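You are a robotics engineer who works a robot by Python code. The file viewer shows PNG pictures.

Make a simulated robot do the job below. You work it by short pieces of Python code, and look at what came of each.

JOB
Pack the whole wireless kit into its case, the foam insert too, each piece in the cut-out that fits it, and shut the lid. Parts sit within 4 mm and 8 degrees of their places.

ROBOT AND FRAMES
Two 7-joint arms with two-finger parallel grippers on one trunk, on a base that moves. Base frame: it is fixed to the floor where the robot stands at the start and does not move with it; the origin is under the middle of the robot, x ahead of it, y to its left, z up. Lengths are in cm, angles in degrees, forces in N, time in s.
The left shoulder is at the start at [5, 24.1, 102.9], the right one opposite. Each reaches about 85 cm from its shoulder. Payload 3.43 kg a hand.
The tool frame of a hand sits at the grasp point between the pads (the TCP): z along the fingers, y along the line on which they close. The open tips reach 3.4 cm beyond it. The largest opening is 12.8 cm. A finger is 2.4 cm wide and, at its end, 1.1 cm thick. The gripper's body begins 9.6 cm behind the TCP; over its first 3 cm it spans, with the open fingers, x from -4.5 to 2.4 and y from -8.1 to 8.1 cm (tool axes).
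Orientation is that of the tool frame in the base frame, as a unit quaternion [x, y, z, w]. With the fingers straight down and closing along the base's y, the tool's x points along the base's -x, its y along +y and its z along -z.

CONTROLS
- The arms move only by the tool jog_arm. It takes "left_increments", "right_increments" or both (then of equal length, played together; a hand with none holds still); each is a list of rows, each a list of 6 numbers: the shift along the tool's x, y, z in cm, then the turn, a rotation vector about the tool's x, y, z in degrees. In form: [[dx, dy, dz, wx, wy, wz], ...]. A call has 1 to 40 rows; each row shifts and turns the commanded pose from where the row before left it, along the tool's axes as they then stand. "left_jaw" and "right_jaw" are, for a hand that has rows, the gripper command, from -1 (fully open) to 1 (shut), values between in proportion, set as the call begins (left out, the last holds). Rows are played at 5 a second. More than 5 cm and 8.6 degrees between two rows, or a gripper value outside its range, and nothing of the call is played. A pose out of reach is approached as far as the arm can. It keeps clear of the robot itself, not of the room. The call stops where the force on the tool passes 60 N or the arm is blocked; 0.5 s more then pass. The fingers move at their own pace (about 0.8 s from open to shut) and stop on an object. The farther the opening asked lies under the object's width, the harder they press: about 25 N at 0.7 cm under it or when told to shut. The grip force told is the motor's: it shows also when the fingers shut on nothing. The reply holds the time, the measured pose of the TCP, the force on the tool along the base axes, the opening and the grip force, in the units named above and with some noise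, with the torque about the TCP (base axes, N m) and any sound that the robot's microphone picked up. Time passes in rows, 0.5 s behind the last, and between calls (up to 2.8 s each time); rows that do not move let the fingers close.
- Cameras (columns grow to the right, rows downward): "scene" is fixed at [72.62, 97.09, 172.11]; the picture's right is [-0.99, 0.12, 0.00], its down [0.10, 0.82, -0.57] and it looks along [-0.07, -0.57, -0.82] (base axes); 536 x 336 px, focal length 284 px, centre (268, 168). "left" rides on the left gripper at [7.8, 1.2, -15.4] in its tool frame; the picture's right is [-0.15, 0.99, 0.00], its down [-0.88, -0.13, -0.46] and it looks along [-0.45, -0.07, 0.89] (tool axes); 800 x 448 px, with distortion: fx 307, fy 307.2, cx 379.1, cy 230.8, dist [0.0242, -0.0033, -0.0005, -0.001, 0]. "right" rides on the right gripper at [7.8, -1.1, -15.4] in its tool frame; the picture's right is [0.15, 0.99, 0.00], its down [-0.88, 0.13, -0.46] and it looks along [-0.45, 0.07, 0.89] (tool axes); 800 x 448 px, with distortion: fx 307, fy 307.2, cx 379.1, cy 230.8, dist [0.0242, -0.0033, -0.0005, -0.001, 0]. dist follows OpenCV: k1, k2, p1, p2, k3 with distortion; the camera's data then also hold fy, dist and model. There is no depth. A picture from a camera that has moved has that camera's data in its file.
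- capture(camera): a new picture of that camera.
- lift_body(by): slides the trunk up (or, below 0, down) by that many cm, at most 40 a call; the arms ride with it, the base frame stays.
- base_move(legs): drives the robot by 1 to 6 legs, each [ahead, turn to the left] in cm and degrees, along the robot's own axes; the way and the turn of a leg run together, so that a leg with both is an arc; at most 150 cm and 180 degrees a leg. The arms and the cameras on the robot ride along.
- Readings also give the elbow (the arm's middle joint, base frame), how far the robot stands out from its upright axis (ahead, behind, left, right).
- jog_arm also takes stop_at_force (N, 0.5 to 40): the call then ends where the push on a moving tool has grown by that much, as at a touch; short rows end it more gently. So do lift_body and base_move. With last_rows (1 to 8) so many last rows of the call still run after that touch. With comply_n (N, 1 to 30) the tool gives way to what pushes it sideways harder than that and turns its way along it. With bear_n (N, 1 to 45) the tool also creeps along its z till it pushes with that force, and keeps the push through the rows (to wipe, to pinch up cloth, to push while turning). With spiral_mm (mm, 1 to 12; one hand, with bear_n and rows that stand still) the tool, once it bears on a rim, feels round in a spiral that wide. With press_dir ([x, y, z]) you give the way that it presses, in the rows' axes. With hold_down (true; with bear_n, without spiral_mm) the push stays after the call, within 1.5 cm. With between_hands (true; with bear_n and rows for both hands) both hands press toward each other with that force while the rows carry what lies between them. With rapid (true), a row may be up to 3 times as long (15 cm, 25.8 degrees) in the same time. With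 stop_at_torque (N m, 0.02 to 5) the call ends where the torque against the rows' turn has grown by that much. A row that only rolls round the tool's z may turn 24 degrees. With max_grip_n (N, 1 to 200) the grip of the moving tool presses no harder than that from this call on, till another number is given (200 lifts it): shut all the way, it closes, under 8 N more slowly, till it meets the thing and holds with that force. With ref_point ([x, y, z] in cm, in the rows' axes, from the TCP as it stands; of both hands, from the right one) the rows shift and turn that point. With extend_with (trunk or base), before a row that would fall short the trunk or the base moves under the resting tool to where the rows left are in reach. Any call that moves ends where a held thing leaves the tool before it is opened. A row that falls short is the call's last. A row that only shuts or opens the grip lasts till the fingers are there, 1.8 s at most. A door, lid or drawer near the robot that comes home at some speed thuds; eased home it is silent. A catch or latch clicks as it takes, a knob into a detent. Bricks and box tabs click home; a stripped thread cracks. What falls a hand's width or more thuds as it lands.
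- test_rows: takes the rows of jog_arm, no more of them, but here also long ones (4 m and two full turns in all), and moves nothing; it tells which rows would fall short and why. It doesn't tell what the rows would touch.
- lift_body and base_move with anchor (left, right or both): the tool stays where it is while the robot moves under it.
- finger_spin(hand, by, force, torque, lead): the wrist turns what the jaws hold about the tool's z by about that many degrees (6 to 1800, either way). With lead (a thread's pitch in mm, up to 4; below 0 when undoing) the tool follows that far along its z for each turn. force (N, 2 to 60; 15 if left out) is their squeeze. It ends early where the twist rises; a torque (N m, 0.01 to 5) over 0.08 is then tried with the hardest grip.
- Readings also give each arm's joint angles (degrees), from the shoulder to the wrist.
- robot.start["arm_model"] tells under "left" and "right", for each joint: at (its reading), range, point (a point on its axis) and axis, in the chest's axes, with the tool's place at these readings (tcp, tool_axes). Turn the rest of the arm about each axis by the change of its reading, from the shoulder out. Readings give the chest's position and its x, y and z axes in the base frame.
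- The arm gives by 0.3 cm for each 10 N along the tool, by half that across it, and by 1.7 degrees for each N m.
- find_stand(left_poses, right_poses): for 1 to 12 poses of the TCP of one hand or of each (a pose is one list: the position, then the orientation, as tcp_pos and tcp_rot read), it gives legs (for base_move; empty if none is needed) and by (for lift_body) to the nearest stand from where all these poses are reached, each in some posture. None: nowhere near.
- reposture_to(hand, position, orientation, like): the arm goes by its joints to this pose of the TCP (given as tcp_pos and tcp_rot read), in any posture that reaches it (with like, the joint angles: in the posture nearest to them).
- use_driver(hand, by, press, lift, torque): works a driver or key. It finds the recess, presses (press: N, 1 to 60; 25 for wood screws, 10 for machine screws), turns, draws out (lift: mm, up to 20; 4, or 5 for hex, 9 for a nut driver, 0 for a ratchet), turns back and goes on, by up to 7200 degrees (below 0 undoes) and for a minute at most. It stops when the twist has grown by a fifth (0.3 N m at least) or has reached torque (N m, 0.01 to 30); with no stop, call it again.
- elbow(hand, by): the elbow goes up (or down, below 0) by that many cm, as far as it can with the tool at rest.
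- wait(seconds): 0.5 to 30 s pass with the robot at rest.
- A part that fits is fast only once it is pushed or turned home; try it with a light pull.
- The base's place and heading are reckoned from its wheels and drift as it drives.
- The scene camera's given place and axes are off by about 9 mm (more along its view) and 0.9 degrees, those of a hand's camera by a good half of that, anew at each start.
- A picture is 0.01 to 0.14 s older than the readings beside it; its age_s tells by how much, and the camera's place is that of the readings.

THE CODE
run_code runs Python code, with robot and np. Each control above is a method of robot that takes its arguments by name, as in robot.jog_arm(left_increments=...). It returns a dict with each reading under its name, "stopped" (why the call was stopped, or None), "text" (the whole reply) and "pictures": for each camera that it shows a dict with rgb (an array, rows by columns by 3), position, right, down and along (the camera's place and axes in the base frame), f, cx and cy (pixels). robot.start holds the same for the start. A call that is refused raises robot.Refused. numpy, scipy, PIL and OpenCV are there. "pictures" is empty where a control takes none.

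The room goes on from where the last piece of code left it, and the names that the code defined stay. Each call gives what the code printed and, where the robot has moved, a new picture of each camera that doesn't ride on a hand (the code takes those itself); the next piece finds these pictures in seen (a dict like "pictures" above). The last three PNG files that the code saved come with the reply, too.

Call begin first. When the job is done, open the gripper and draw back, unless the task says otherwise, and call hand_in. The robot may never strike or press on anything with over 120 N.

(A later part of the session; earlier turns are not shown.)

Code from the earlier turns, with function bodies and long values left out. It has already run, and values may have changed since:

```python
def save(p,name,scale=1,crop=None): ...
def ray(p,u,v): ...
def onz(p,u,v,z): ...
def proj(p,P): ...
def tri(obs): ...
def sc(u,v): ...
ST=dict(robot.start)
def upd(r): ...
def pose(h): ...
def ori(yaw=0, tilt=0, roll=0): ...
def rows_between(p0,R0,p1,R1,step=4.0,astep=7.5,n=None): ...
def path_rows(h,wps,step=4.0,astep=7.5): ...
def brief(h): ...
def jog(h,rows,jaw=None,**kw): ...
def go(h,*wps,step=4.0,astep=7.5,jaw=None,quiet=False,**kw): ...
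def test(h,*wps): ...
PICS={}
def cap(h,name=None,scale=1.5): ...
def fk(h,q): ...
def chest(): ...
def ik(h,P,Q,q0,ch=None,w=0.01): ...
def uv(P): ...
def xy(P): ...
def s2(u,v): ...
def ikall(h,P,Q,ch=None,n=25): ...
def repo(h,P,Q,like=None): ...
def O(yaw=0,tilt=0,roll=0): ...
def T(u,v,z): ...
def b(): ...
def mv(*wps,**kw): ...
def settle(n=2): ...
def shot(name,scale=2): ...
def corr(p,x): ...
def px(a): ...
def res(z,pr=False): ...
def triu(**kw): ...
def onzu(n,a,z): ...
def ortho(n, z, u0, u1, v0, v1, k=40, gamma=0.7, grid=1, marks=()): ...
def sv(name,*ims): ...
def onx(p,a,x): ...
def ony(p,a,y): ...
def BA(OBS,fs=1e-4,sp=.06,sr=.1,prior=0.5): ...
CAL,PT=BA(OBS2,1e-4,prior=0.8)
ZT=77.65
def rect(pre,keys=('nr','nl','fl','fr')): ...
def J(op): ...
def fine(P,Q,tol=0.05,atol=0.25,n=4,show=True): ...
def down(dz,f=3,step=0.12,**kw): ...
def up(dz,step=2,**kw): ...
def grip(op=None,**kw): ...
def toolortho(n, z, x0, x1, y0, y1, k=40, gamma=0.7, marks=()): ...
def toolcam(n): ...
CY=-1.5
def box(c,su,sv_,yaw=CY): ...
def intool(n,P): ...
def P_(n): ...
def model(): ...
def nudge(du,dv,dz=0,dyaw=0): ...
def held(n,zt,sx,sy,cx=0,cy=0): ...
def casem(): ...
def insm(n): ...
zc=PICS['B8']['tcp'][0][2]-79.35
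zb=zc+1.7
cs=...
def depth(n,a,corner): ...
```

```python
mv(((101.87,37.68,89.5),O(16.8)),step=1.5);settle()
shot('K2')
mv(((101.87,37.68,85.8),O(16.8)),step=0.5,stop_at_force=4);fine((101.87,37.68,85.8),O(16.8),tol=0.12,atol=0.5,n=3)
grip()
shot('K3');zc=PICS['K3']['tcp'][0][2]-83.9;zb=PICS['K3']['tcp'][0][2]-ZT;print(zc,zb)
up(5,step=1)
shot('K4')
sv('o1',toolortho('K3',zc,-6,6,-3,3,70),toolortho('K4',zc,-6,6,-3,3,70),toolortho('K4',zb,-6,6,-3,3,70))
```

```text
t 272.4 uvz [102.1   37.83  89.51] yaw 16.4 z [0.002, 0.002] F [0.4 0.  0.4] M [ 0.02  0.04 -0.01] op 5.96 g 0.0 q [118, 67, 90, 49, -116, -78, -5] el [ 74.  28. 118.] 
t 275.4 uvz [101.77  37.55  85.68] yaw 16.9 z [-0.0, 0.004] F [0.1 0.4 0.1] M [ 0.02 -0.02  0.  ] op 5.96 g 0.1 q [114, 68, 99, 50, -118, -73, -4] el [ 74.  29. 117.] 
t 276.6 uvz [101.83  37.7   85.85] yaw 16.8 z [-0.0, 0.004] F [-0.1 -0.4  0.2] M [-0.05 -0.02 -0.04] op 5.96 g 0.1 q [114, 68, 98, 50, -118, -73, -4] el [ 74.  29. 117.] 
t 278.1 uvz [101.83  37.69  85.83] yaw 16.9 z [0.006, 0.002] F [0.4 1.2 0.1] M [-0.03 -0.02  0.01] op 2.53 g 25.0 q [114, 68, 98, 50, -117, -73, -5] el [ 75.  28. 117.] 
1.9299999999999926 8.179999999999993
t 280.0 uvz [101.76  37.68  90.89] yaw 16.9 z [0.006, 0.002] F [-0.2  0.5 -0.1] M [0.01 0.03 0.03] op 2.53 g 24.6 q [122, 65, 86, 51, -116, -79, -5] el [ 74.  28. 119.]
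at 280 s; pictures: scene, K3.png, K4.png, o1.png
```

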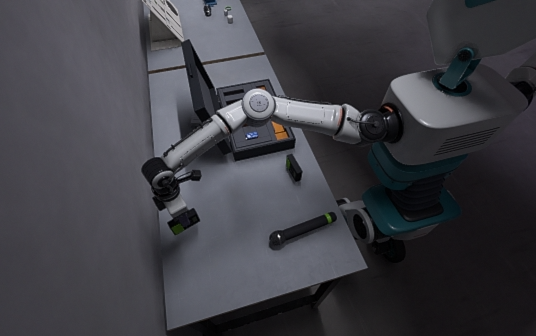

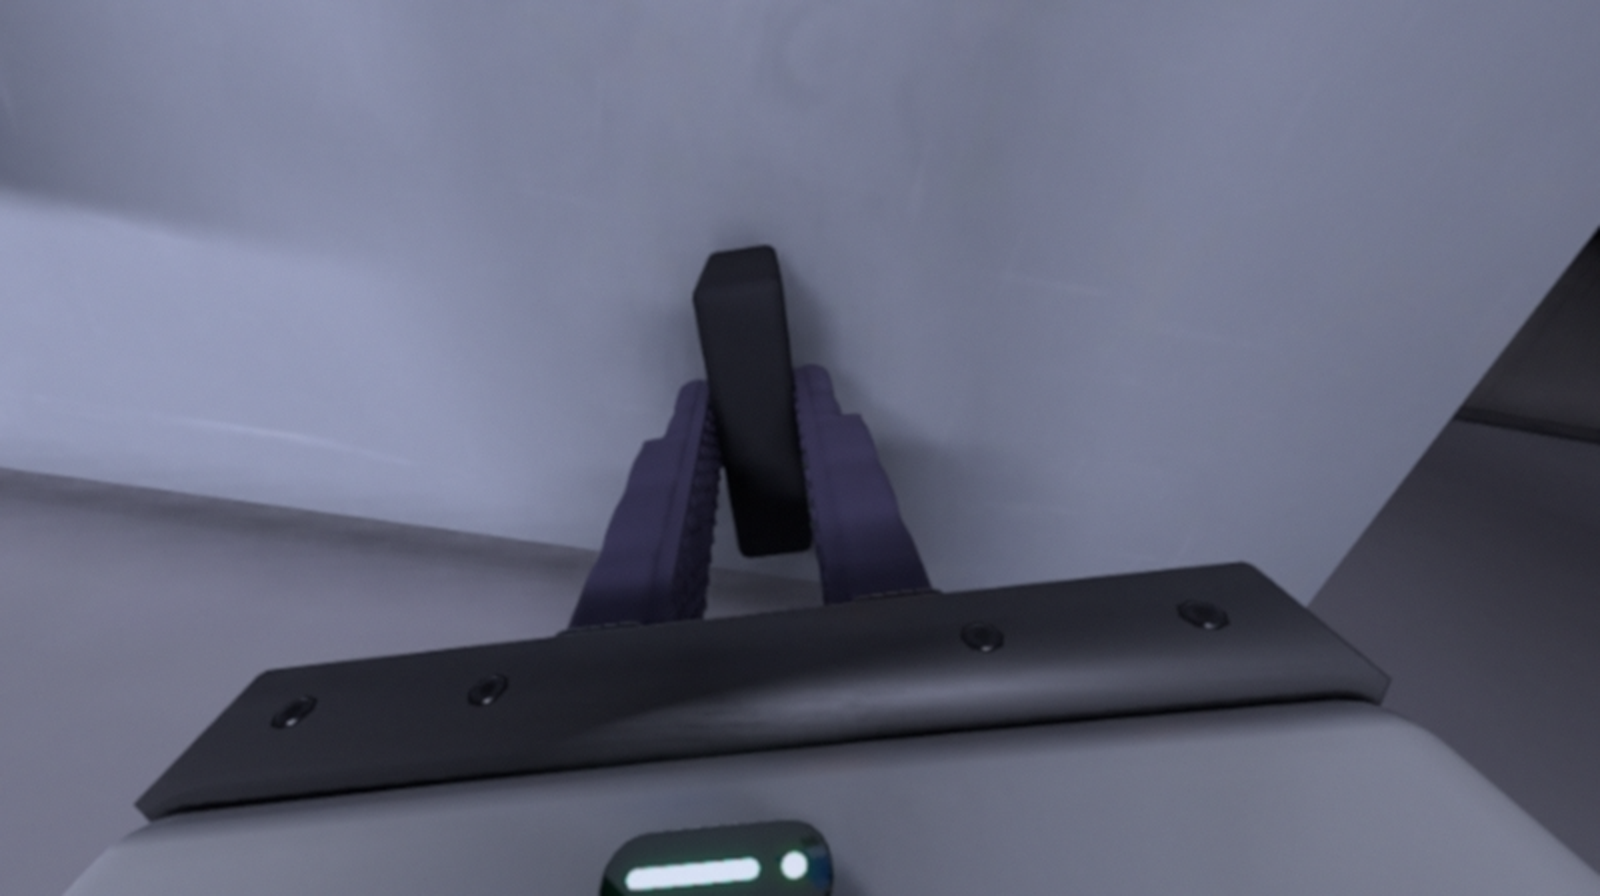

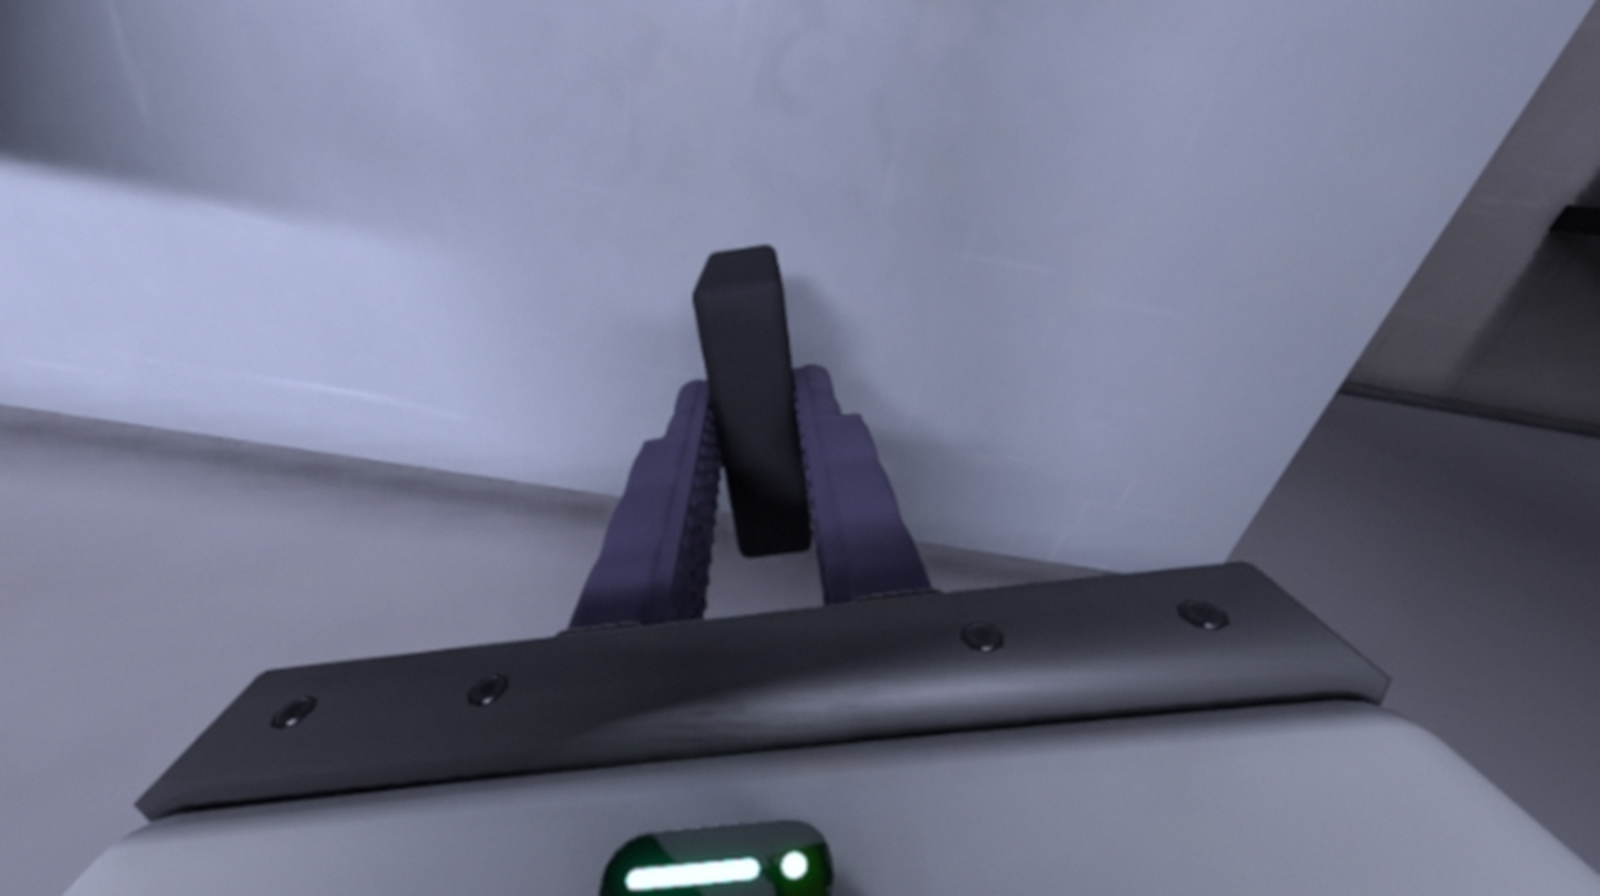

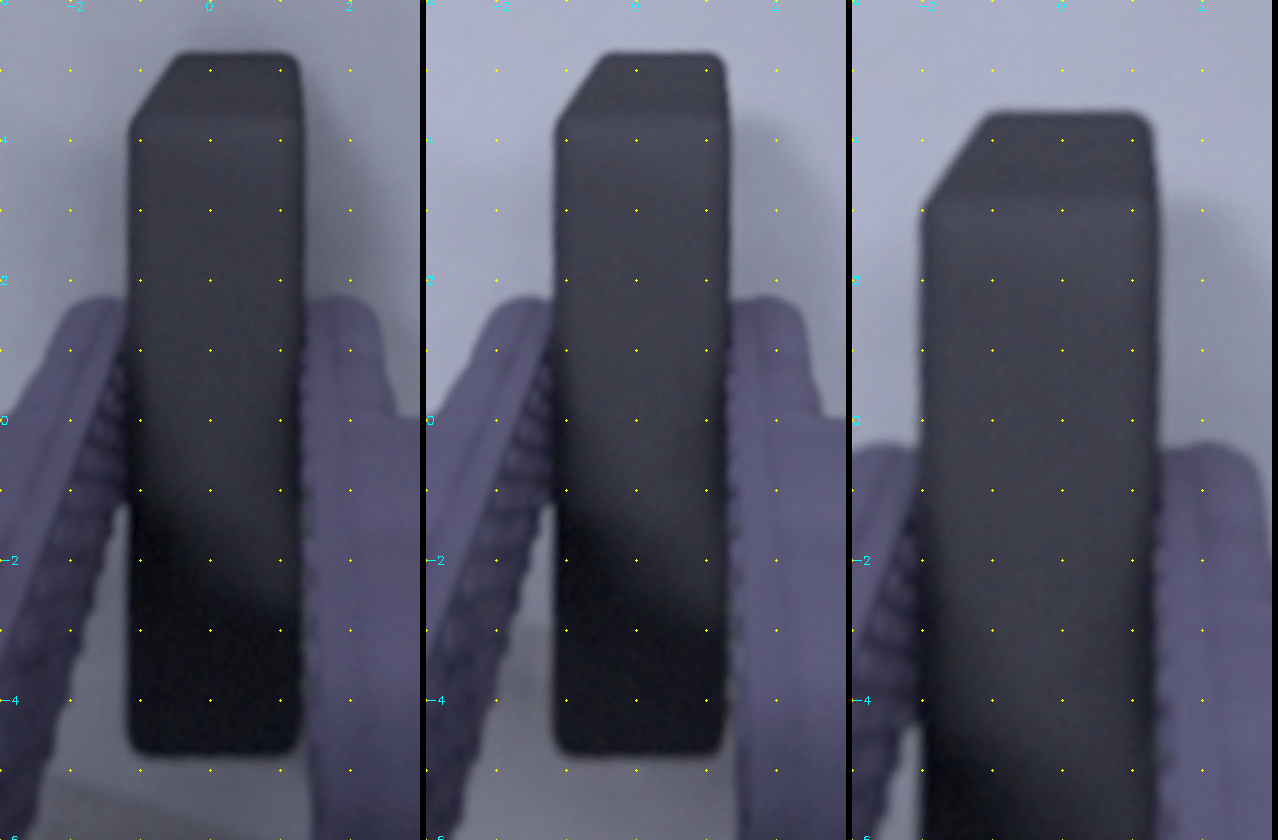

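```python
mv(((100,38,99),O(15)),((72,33,99),O(CY)),step=3)
r=upd(robot.base_move(legs=[[34,0]]));print(r['stopped'],ST['robot x, y, heading'],uv(ST['chest position']));b()
mv(((71.3,-21.8,98),O(CY)),step=2.5)
mv(((71.3,-21.8,93.5),O(CY)),step=1.2);settle();b()
shot('K5')
def slots(): return [box((71.55,-21.8),9.6,2.84),box((71.75,-15.64),9.6,2.84)]
sv('o1',ortho('K5',83.62,62,80,-28,-10,55,marks=slots()+[held('K5',8.18,9.2,2.45,-.17,.08)]))
```

```text
t 283.5 uvz [72.06 33.16 99.08] yaw -1.5 z [-0.002, 0.002] F [-0.1  0.7 -0.3] M [0.02 0.02 0.04] op 2.53 g 25.2 q [121, 9, 78, 130, -118, -75, -49] el [ 51.  13. 129.] 
None [18.07, 13.23, -82.8] [ 20.03  10.12 113.41]
t 285.8 uvz [71.17 -1.17 98.91] yaw -1.6 z [-0.004, 0.0] F [ 0.2  0.7 -0.5] M [0.01 0.02 0.04] op 2.53 g 24.3 q [121, 10, 78, 130, -118, -75, -49] el [ 50. -22. 130.] 
t 288.6 uvz [ 71.38 -21.73  98.22] yaw -1.6 z [-0.004, 0.002] F [-0.4  0.9 -0.8] M [-0.02 -0.01 -0.01] op 2.53 g 25.0 q [109, -6, 91, 109, -109, -85, -11] el [ 41. -25. 124.] 
t 290.3 uvz [ 71.39 -21.94  93.36] yaw -1.0 z [0.004, -0.0] F [-0.2  0.2 -0.7] M [ 0.01 -0.01 -0.02] op 2.53 g 25.0 q [105, -6, 96, 111, -103, -80, -12] el [ 42. -26. 121.] 
t 290.8 uvz [ 71.39 -21.95  93.35] yaw -1.1 z [0.004, -0.0] F [ 0.5  0.5 -0.5] M [-0.01  0.01 -0.01] op 2.53 g 24.9 q [105, -6, 96, 111, -103, -80, -12] el [ 42. -26. 121.]
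at 291 s; pictures: scene, K5.png, o1.png
```

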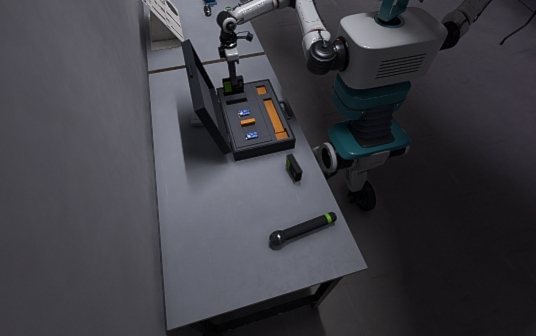

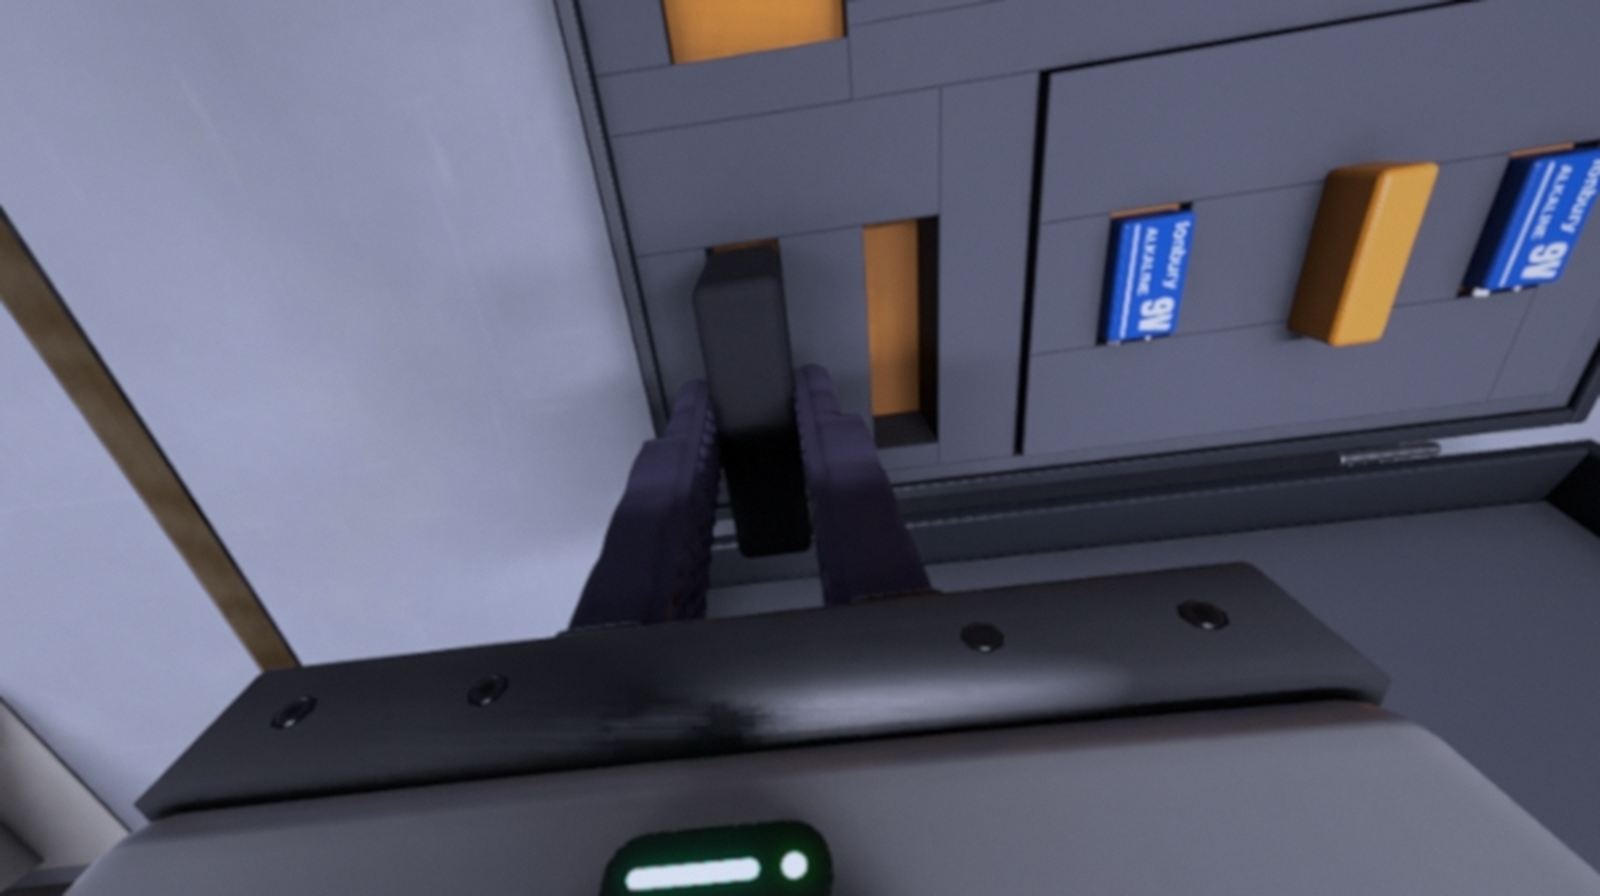

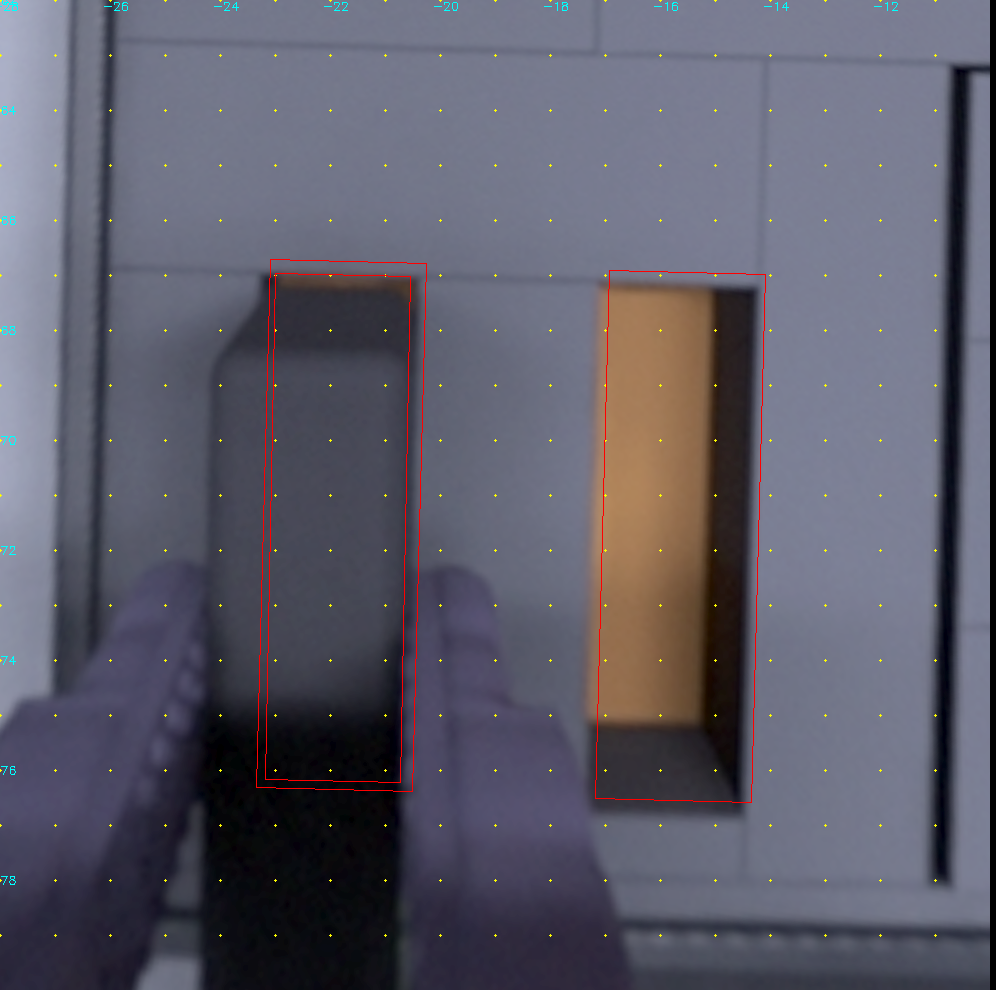

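```python
nudge(0.2,-0.12,-1.0,-0.45)
shot('K6')
sv('o1',ortho('K6',83.62,62,80,-28,-10,55,marks=[held('K6',8.18,9.2,2.45,-.17,.08)]))
```

```text
t 292.0 uvz [ 71.22 -22.    92.37] yaw -1.6 z [0.004, -0.0] F [-0.2  0.5 -0.8] M [0.04 0.   0.  ] op 2.53 g 25.5 q [104, -6, 97, 111, -101, -80, -13] el [ 42. -26. 121.]
at 293 s; pictures: scene, K6.png, o1.png
```

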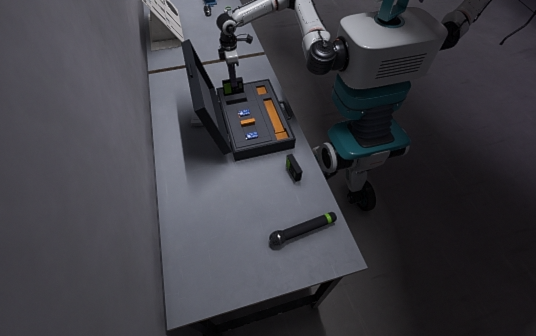

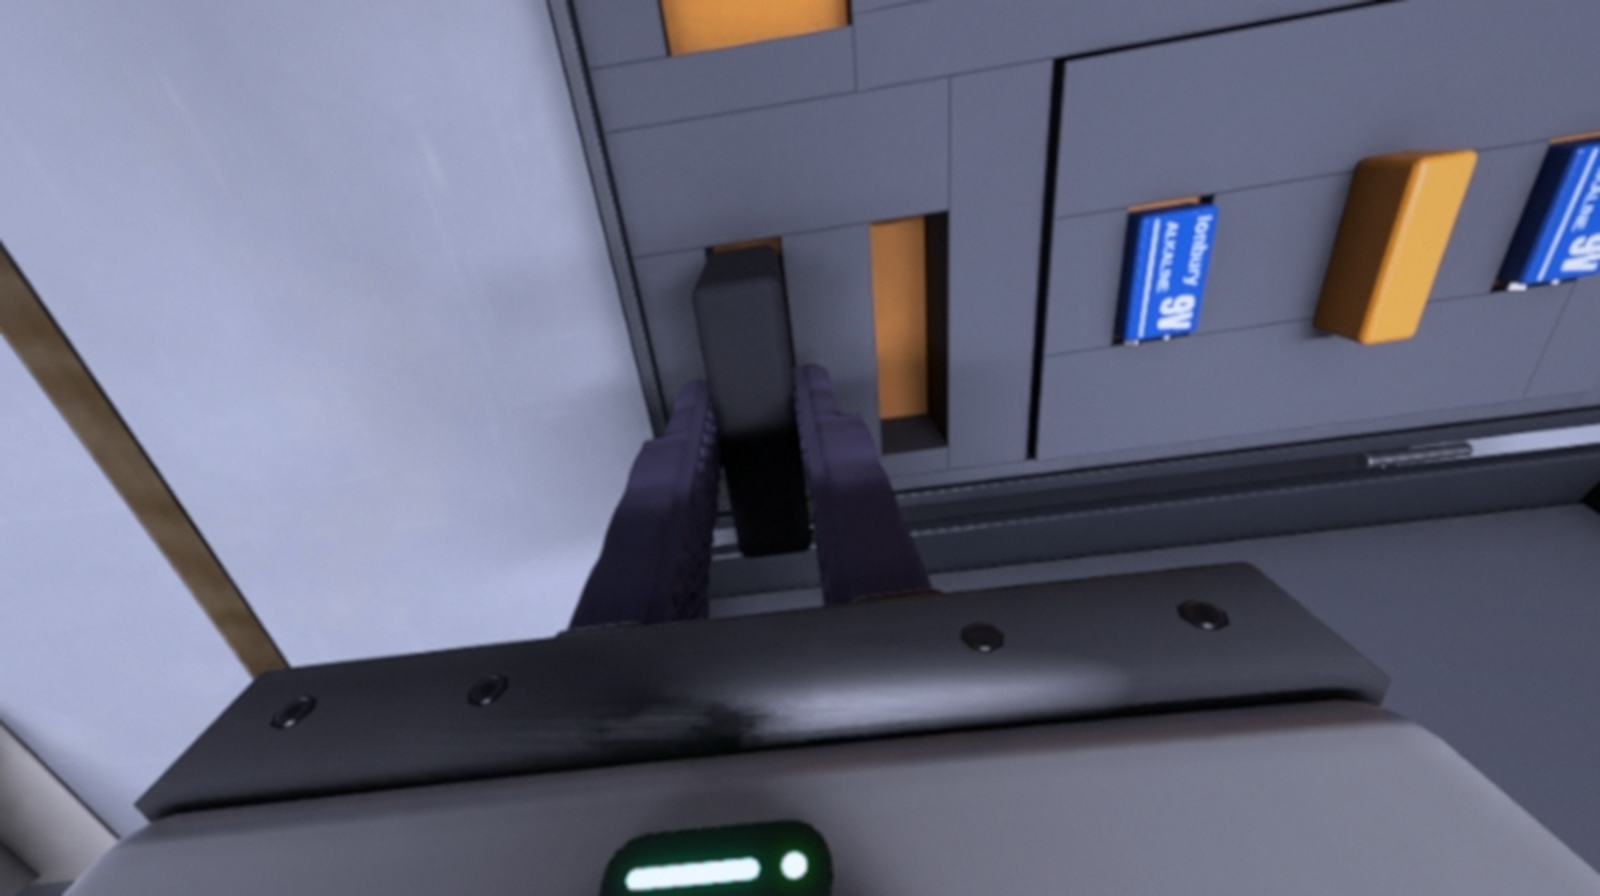

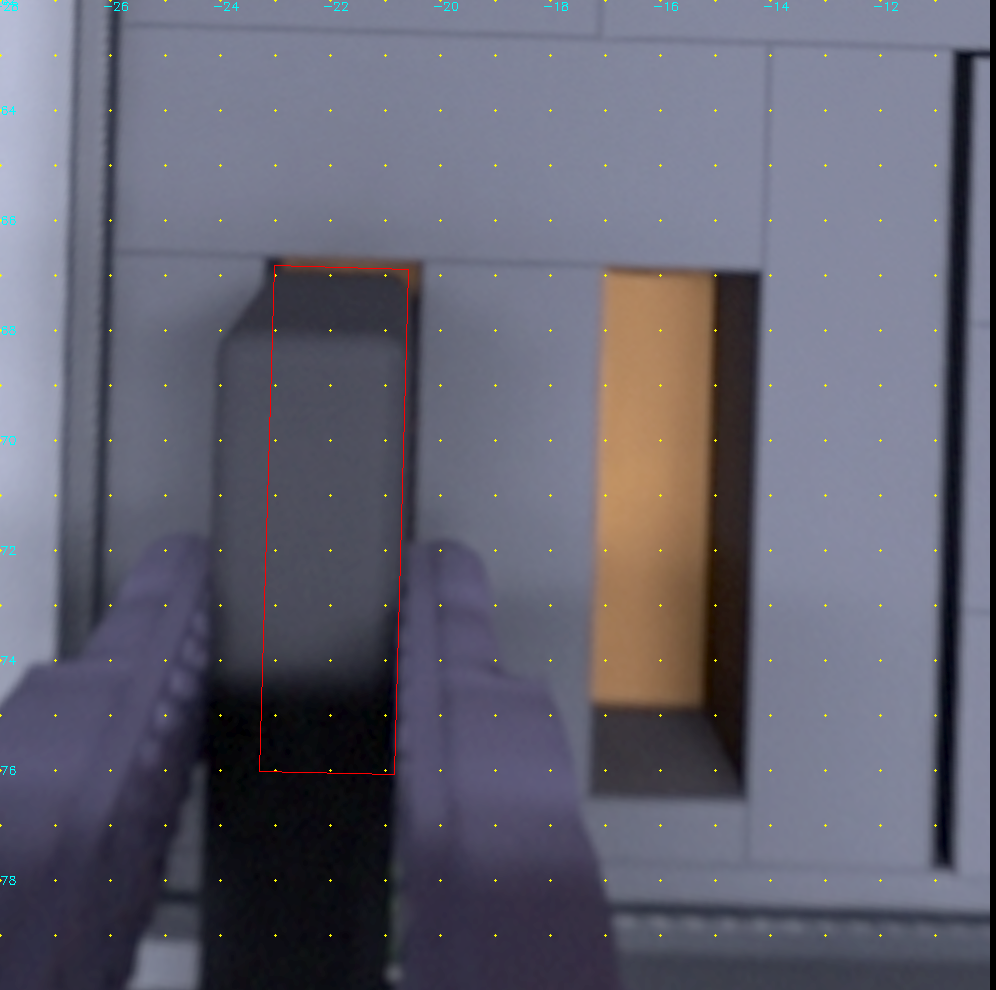

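```python
down(5.0,f=4,step=0.16)
shot('K7')
```

```text
STOPPED stopped in row 31 (left hand): the force on the tool changed by as much as was asked; the commanded pose now lies on the row's line, as far along as the tool got
t 299.2 uvz [ 71.43 -22.16  87.91] yaw -1.6 z [0.008, -0.001] F [0.3 0.5 1.2] M [-0.02 -0.04  0.01] op 2.53 g 25.0 q [101, -5, 102, 111, -96, -75, -14] el [ 42. -26. 119.] stopped in row 31 (left hand): the force on the tool changed by as much as was asked; the commanded pose now lies on the row's line, as far along as the tool got
at 300 s; pictures: scene, K7.png
```

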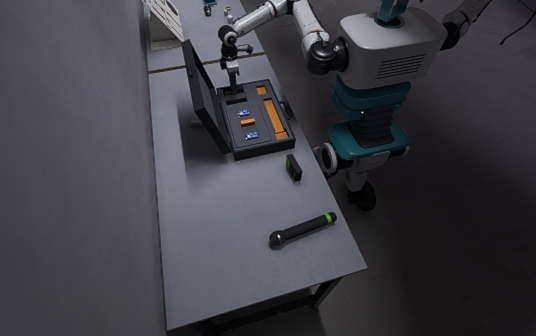

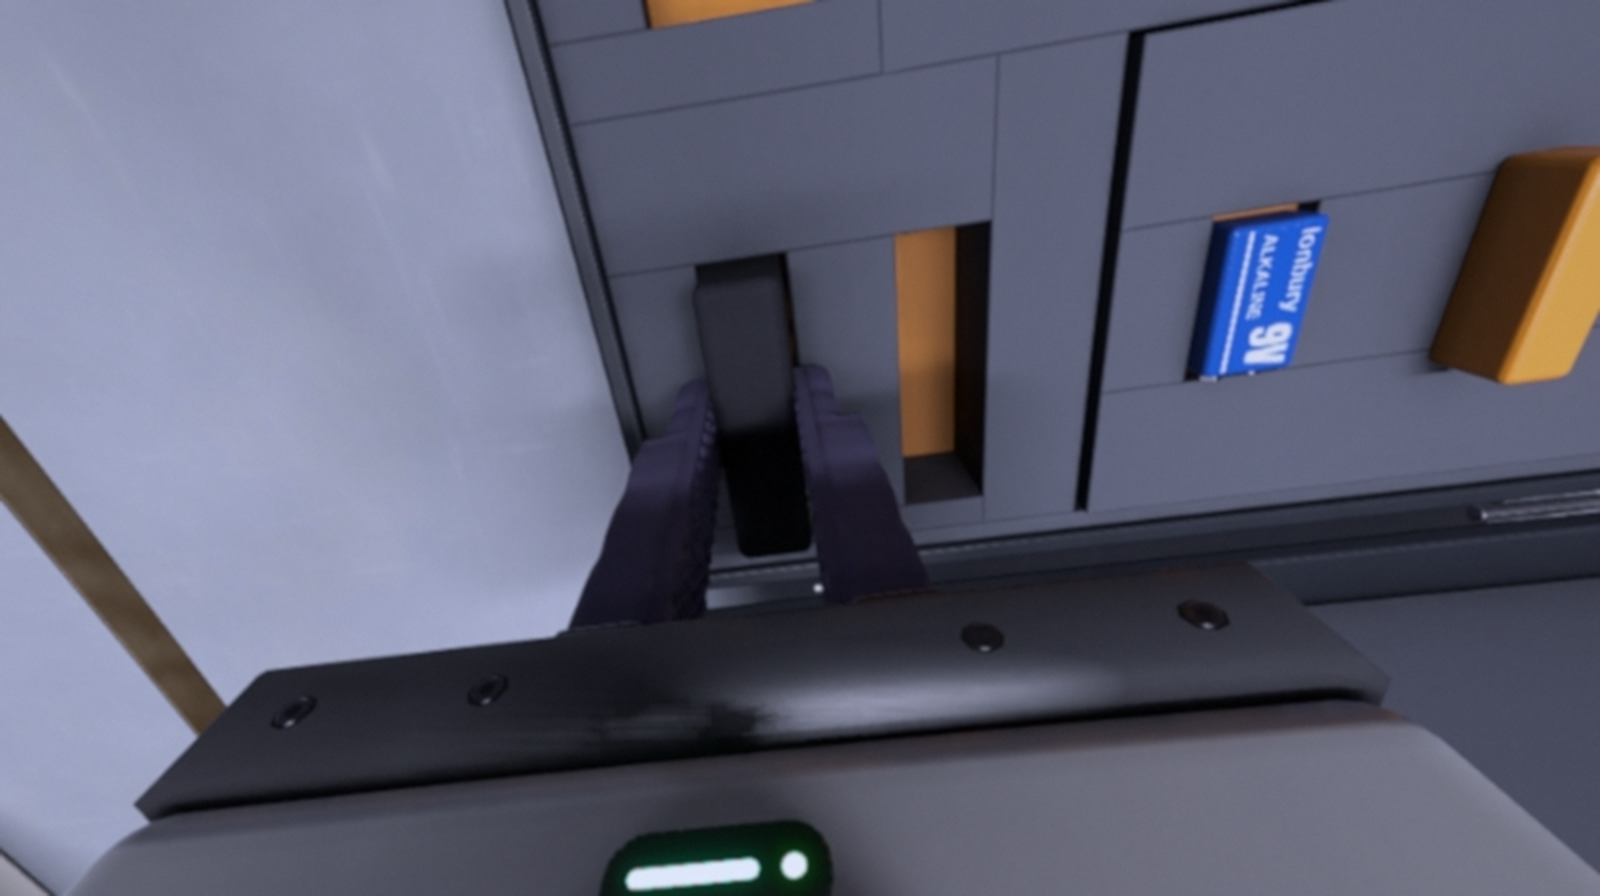

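```python
grip(4.0)
up(9,step=1.5)
shot('K8')
for yaw in(-84,96):
    q=np.array(ST['left_joint angles'])
    print(yaw,test('left',(T(72,5,98),O(0)),(T(68,22,98),O(yaw/2)),(T(59,25,96),O(yaw)),(T(59,25,85.8),O(yaw))))
print(ik('left',T(59,25,85.8),O(-84),np.array([140,70,40,135,-100,-70,-160.])))
```

```text
t 300.9 uvz [ 71.43 -22.17  87.91] yaw -1.6 z [0.008, -0.001] F [-0.6  0.6 -0.3] M [-0.03  0.01 -0.01] op 4.02 g 0.1 q [101, -5, 102, 111, -96, -75, -14] el [ 42. -26. 119.] 
t 302.6 uvz [ 71.46 -21.96  96.74] yaw -1.6 z [0.008, -0.003] F [-0.   0.6  0.1] M [-0.01  0.01  0.  ] op 4.02 g 0.1 q [108, -7, 92, 109, -107, -84, -12] el [ 41. -25. 123.] 
-84 left hand would fall short: row 3, 4 (row 3: joint 1, 7 at its end (1 is at the shoulder); short by 1.6 cm and 7.0 degrees; another posture of the arm reaches the last pose; with extend_with the robot looks for a place from which the rows are in reach)
96 every row is in reach
(array([ 168.  ,   45.72,   47.96,  134.34, -122.54,  -36.98, -170.  ]), 7.002993651859273, array([ 66.13,  11.16, 133.67]))
at 303 s; pictures: scene, K8.png
```

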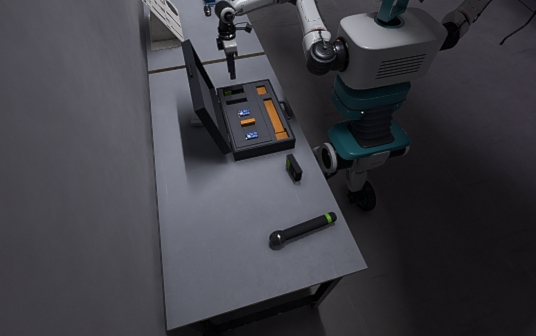

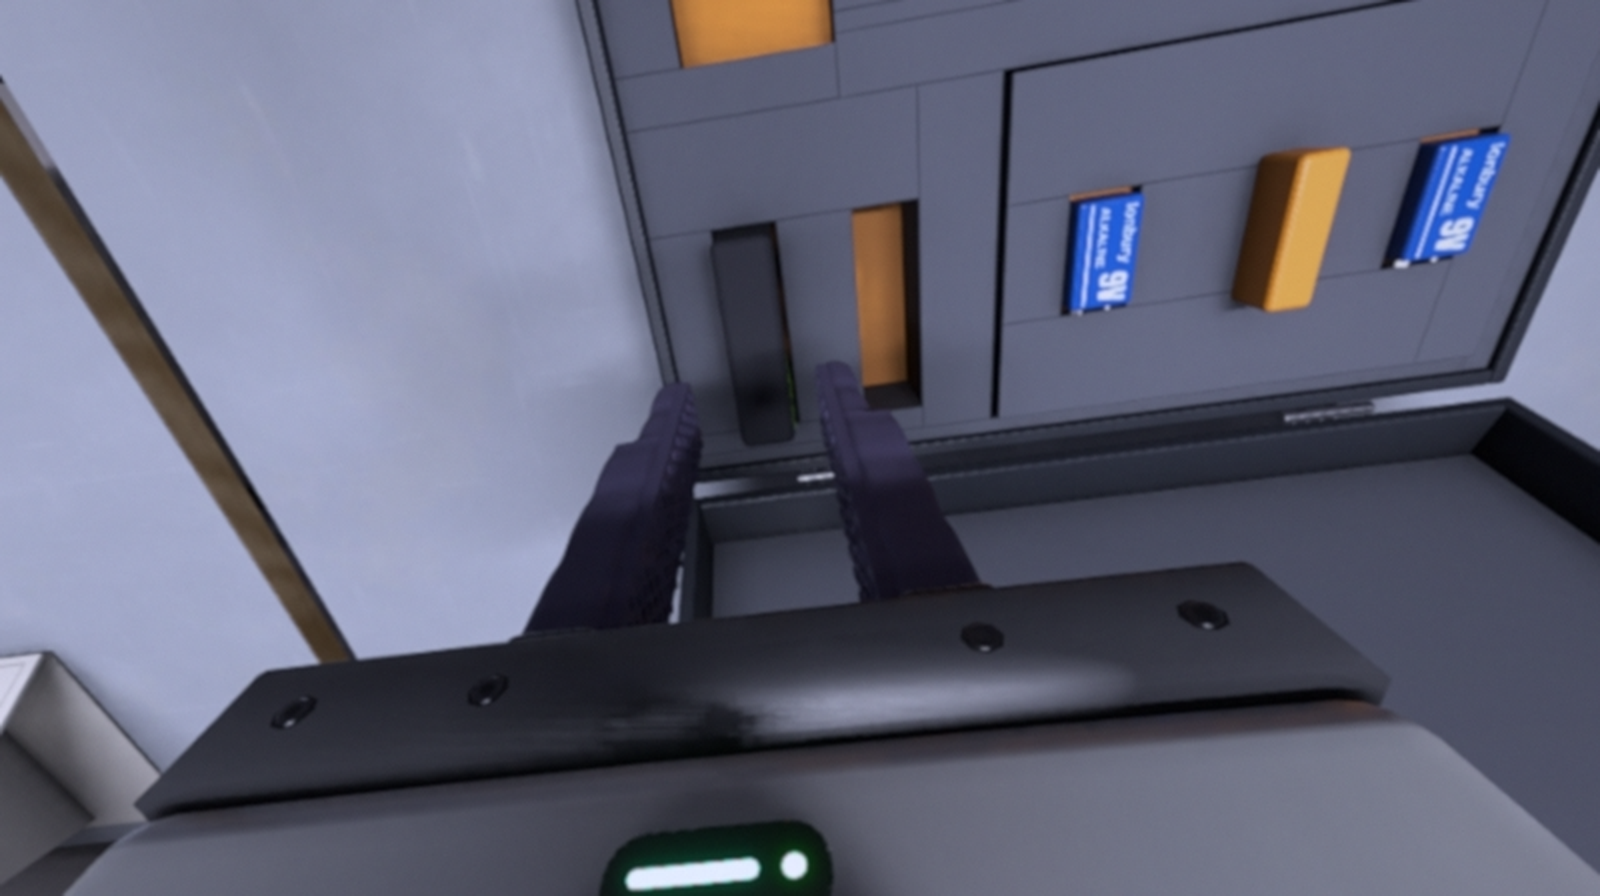

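```python
mv(((72,5,98),O(0)),((68,22,98),O(48)),((59,25,96),O(96)),step=3,jaw=J(6))
mv(((59,25,91),O(96)),step=1.5);settle()
shot('K9')
sv('o1',ortho('K9',83.9,54,64,18,32,70))
```

```text
t 308.0 uvz [59.06 24.95 96.04] yaw 96.1 z [-0.002, -0.004] F [ 0.7 -0.4  0. ] M [ 0.01 -0.   -0.01] op 6.03 g 0.1 q [141, 70, 32, 136, -107, -86, -26] el [ 73.  -1. 121.] 
t 309.1 uvz [58.99 25.04 90.97] yaw 96.0 z [0.003, 0.003] F [ 0.3 -0.4  0.5] M [ 0.02 -0.   -0.01] op 6.03 g 0.1 q [144, 71, 40, 138, -98, -77, -28] el [ 74.  -0. 121.]
at 310 s; pictures: scene, K9.png, o1.png
```

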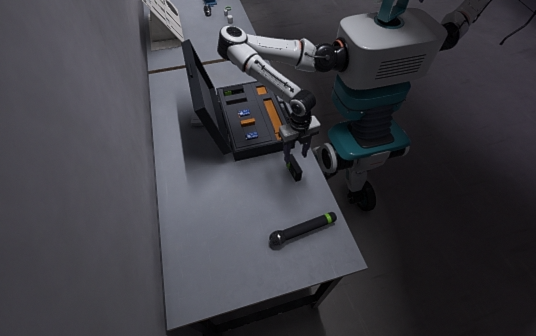

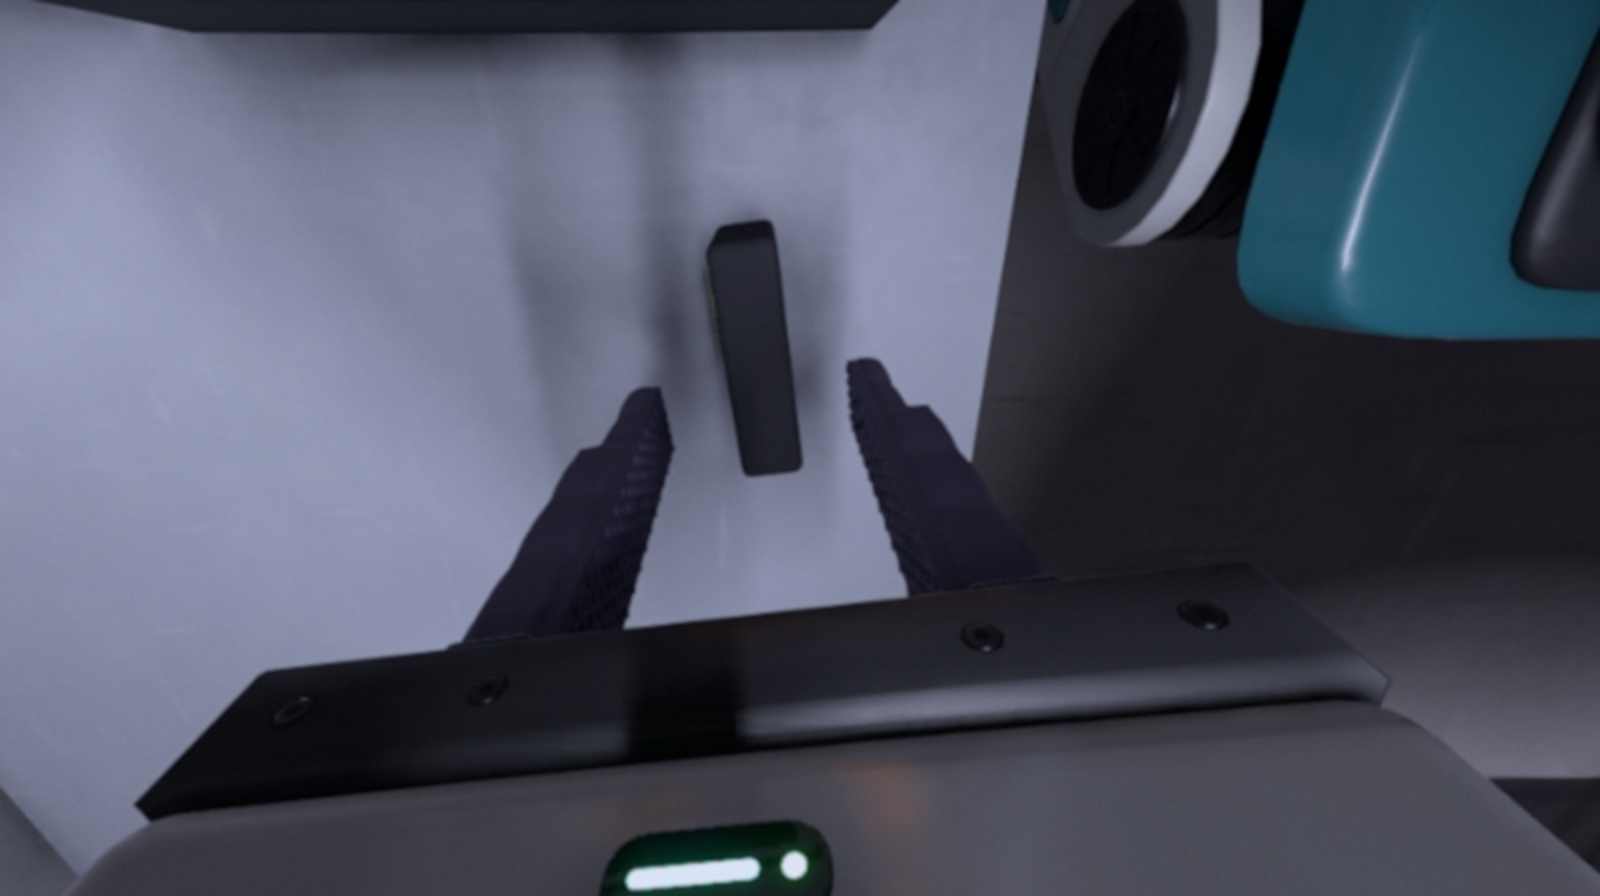

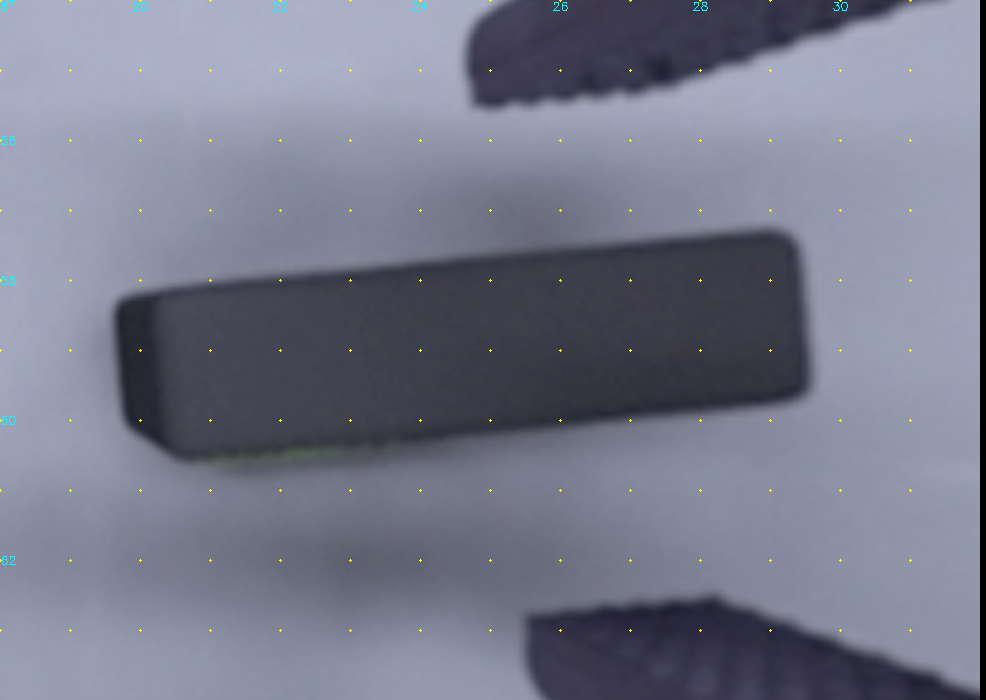

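```python
mv(((58.98,24.92,85.8),O(95.7)),step=0.5,stop_at_force=4);fine((58.98,24.92,85.8),O(95.7),tol=0.12,atol=0.5,n=3)
grip()
shot('K10');zc=PICS['K10']['tcp'][0][2]-83.9;zb=PICS['K10']['tcp'][0][2]-ZT;print(zc,zb)
up(12,step=1.5)
mv(((69,20,99),O(48)),((71.5,3,99),O(CY)),((71.6,-15.85,98),O(CY)),step=2.5)
mv(((71.6,-15.85,93),O(CY)),step=1.2);settle();b()
shot('K11')
sv('o1',toolortho('K10',zc,-6,6,-3,3,70),toolortho('K11',zc,-6,6,-3,3,70),toolortho('K11',zb,-6,6,-3,3,70))
sv('o2',ortho('K11',83.62,62,80,-24,-8,55,marks=[held('K11',zb,9.2,2.45,0,.08)]))
```

```text
t 312.7 uvz [59.03 24.9  85.82] yaw 95.9 z [0.003, 0.003] F [ 0.3 -0.2  1.1] M [ 0.04 -0.01 -0.01] op 6.03 g 0.1 q [149, 75, 47, 138, -88, -70, -31] el [ 74.   1. 120.] 
t 312.7 uvz [59.03 24.9  85.82] yaw 95.9 z [0.003, 0.003] F [ 0.3 -0.2  1.1] M [ 0.04 -0.01 -0.01] op 6.03 g 0.1 q [149, 75, 47, 138, -88, -70, -31] el [ 74.   1. 120.] 
t 314.4 uvz [59.04 24.9  85.82] yaw 95.9 z [-0.0, -0.003] F [ 0.6 -0.1 -0.5] M [-0.03 -0.01  0.  ] op 2.53 g 24.9 q [149, 75, 46, 138, -88, -71, -31] el [ 74.   1. 119.] 
1.9199999999999875 8.169999999999987
t 316.9 uvz [59.06 24.92 97.99] yaw 95.9 z [0.001, -0.001] F [-0.1 -0.4 -0.7] M [-0.   -0.01 -0.03] op 2.53 g 25.1 q [141, 70, 27, 135, -110, -88, -26] el [ 73.  -2. 122.] 
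t 321.8 uvz [ 71.39 -15.96  97.85] yaw -1.6 z [0.004, -0.002] F [-0.3  0.2 -1.1] M [-0.05 -0.    0.  ] op 2.53 g 25.1 q [110, -4, 88, 118, -109, -83, -23] el [ 43. -25. 124.] 
t 323.2 uvz [ 71.51 -15.76  92.84] yaw -1.8 z [-0.004, 0.002] F [-0.8  1.  -1.8] M [-0.03  0.02 -0.04] op 2.53 g 24.5 q [106, -2, 94, 119, -102, -79, -25] el [ 44. -26. 122.] 
t 323.7 uvz [ 71.51 -15.75  92.87] yaw -1.8 z [-0.004, 0.002] F [ 0.2 -0.1 -0.8] M [-0.01 -0.02  0.  ] op 2.53 g 24.6 q [106, -2, 94, 119, -102, -79, -25] el [ 44. -26. 122.]
at 324 s; pictures: scene, K11.png, o1.png, o2.png
```

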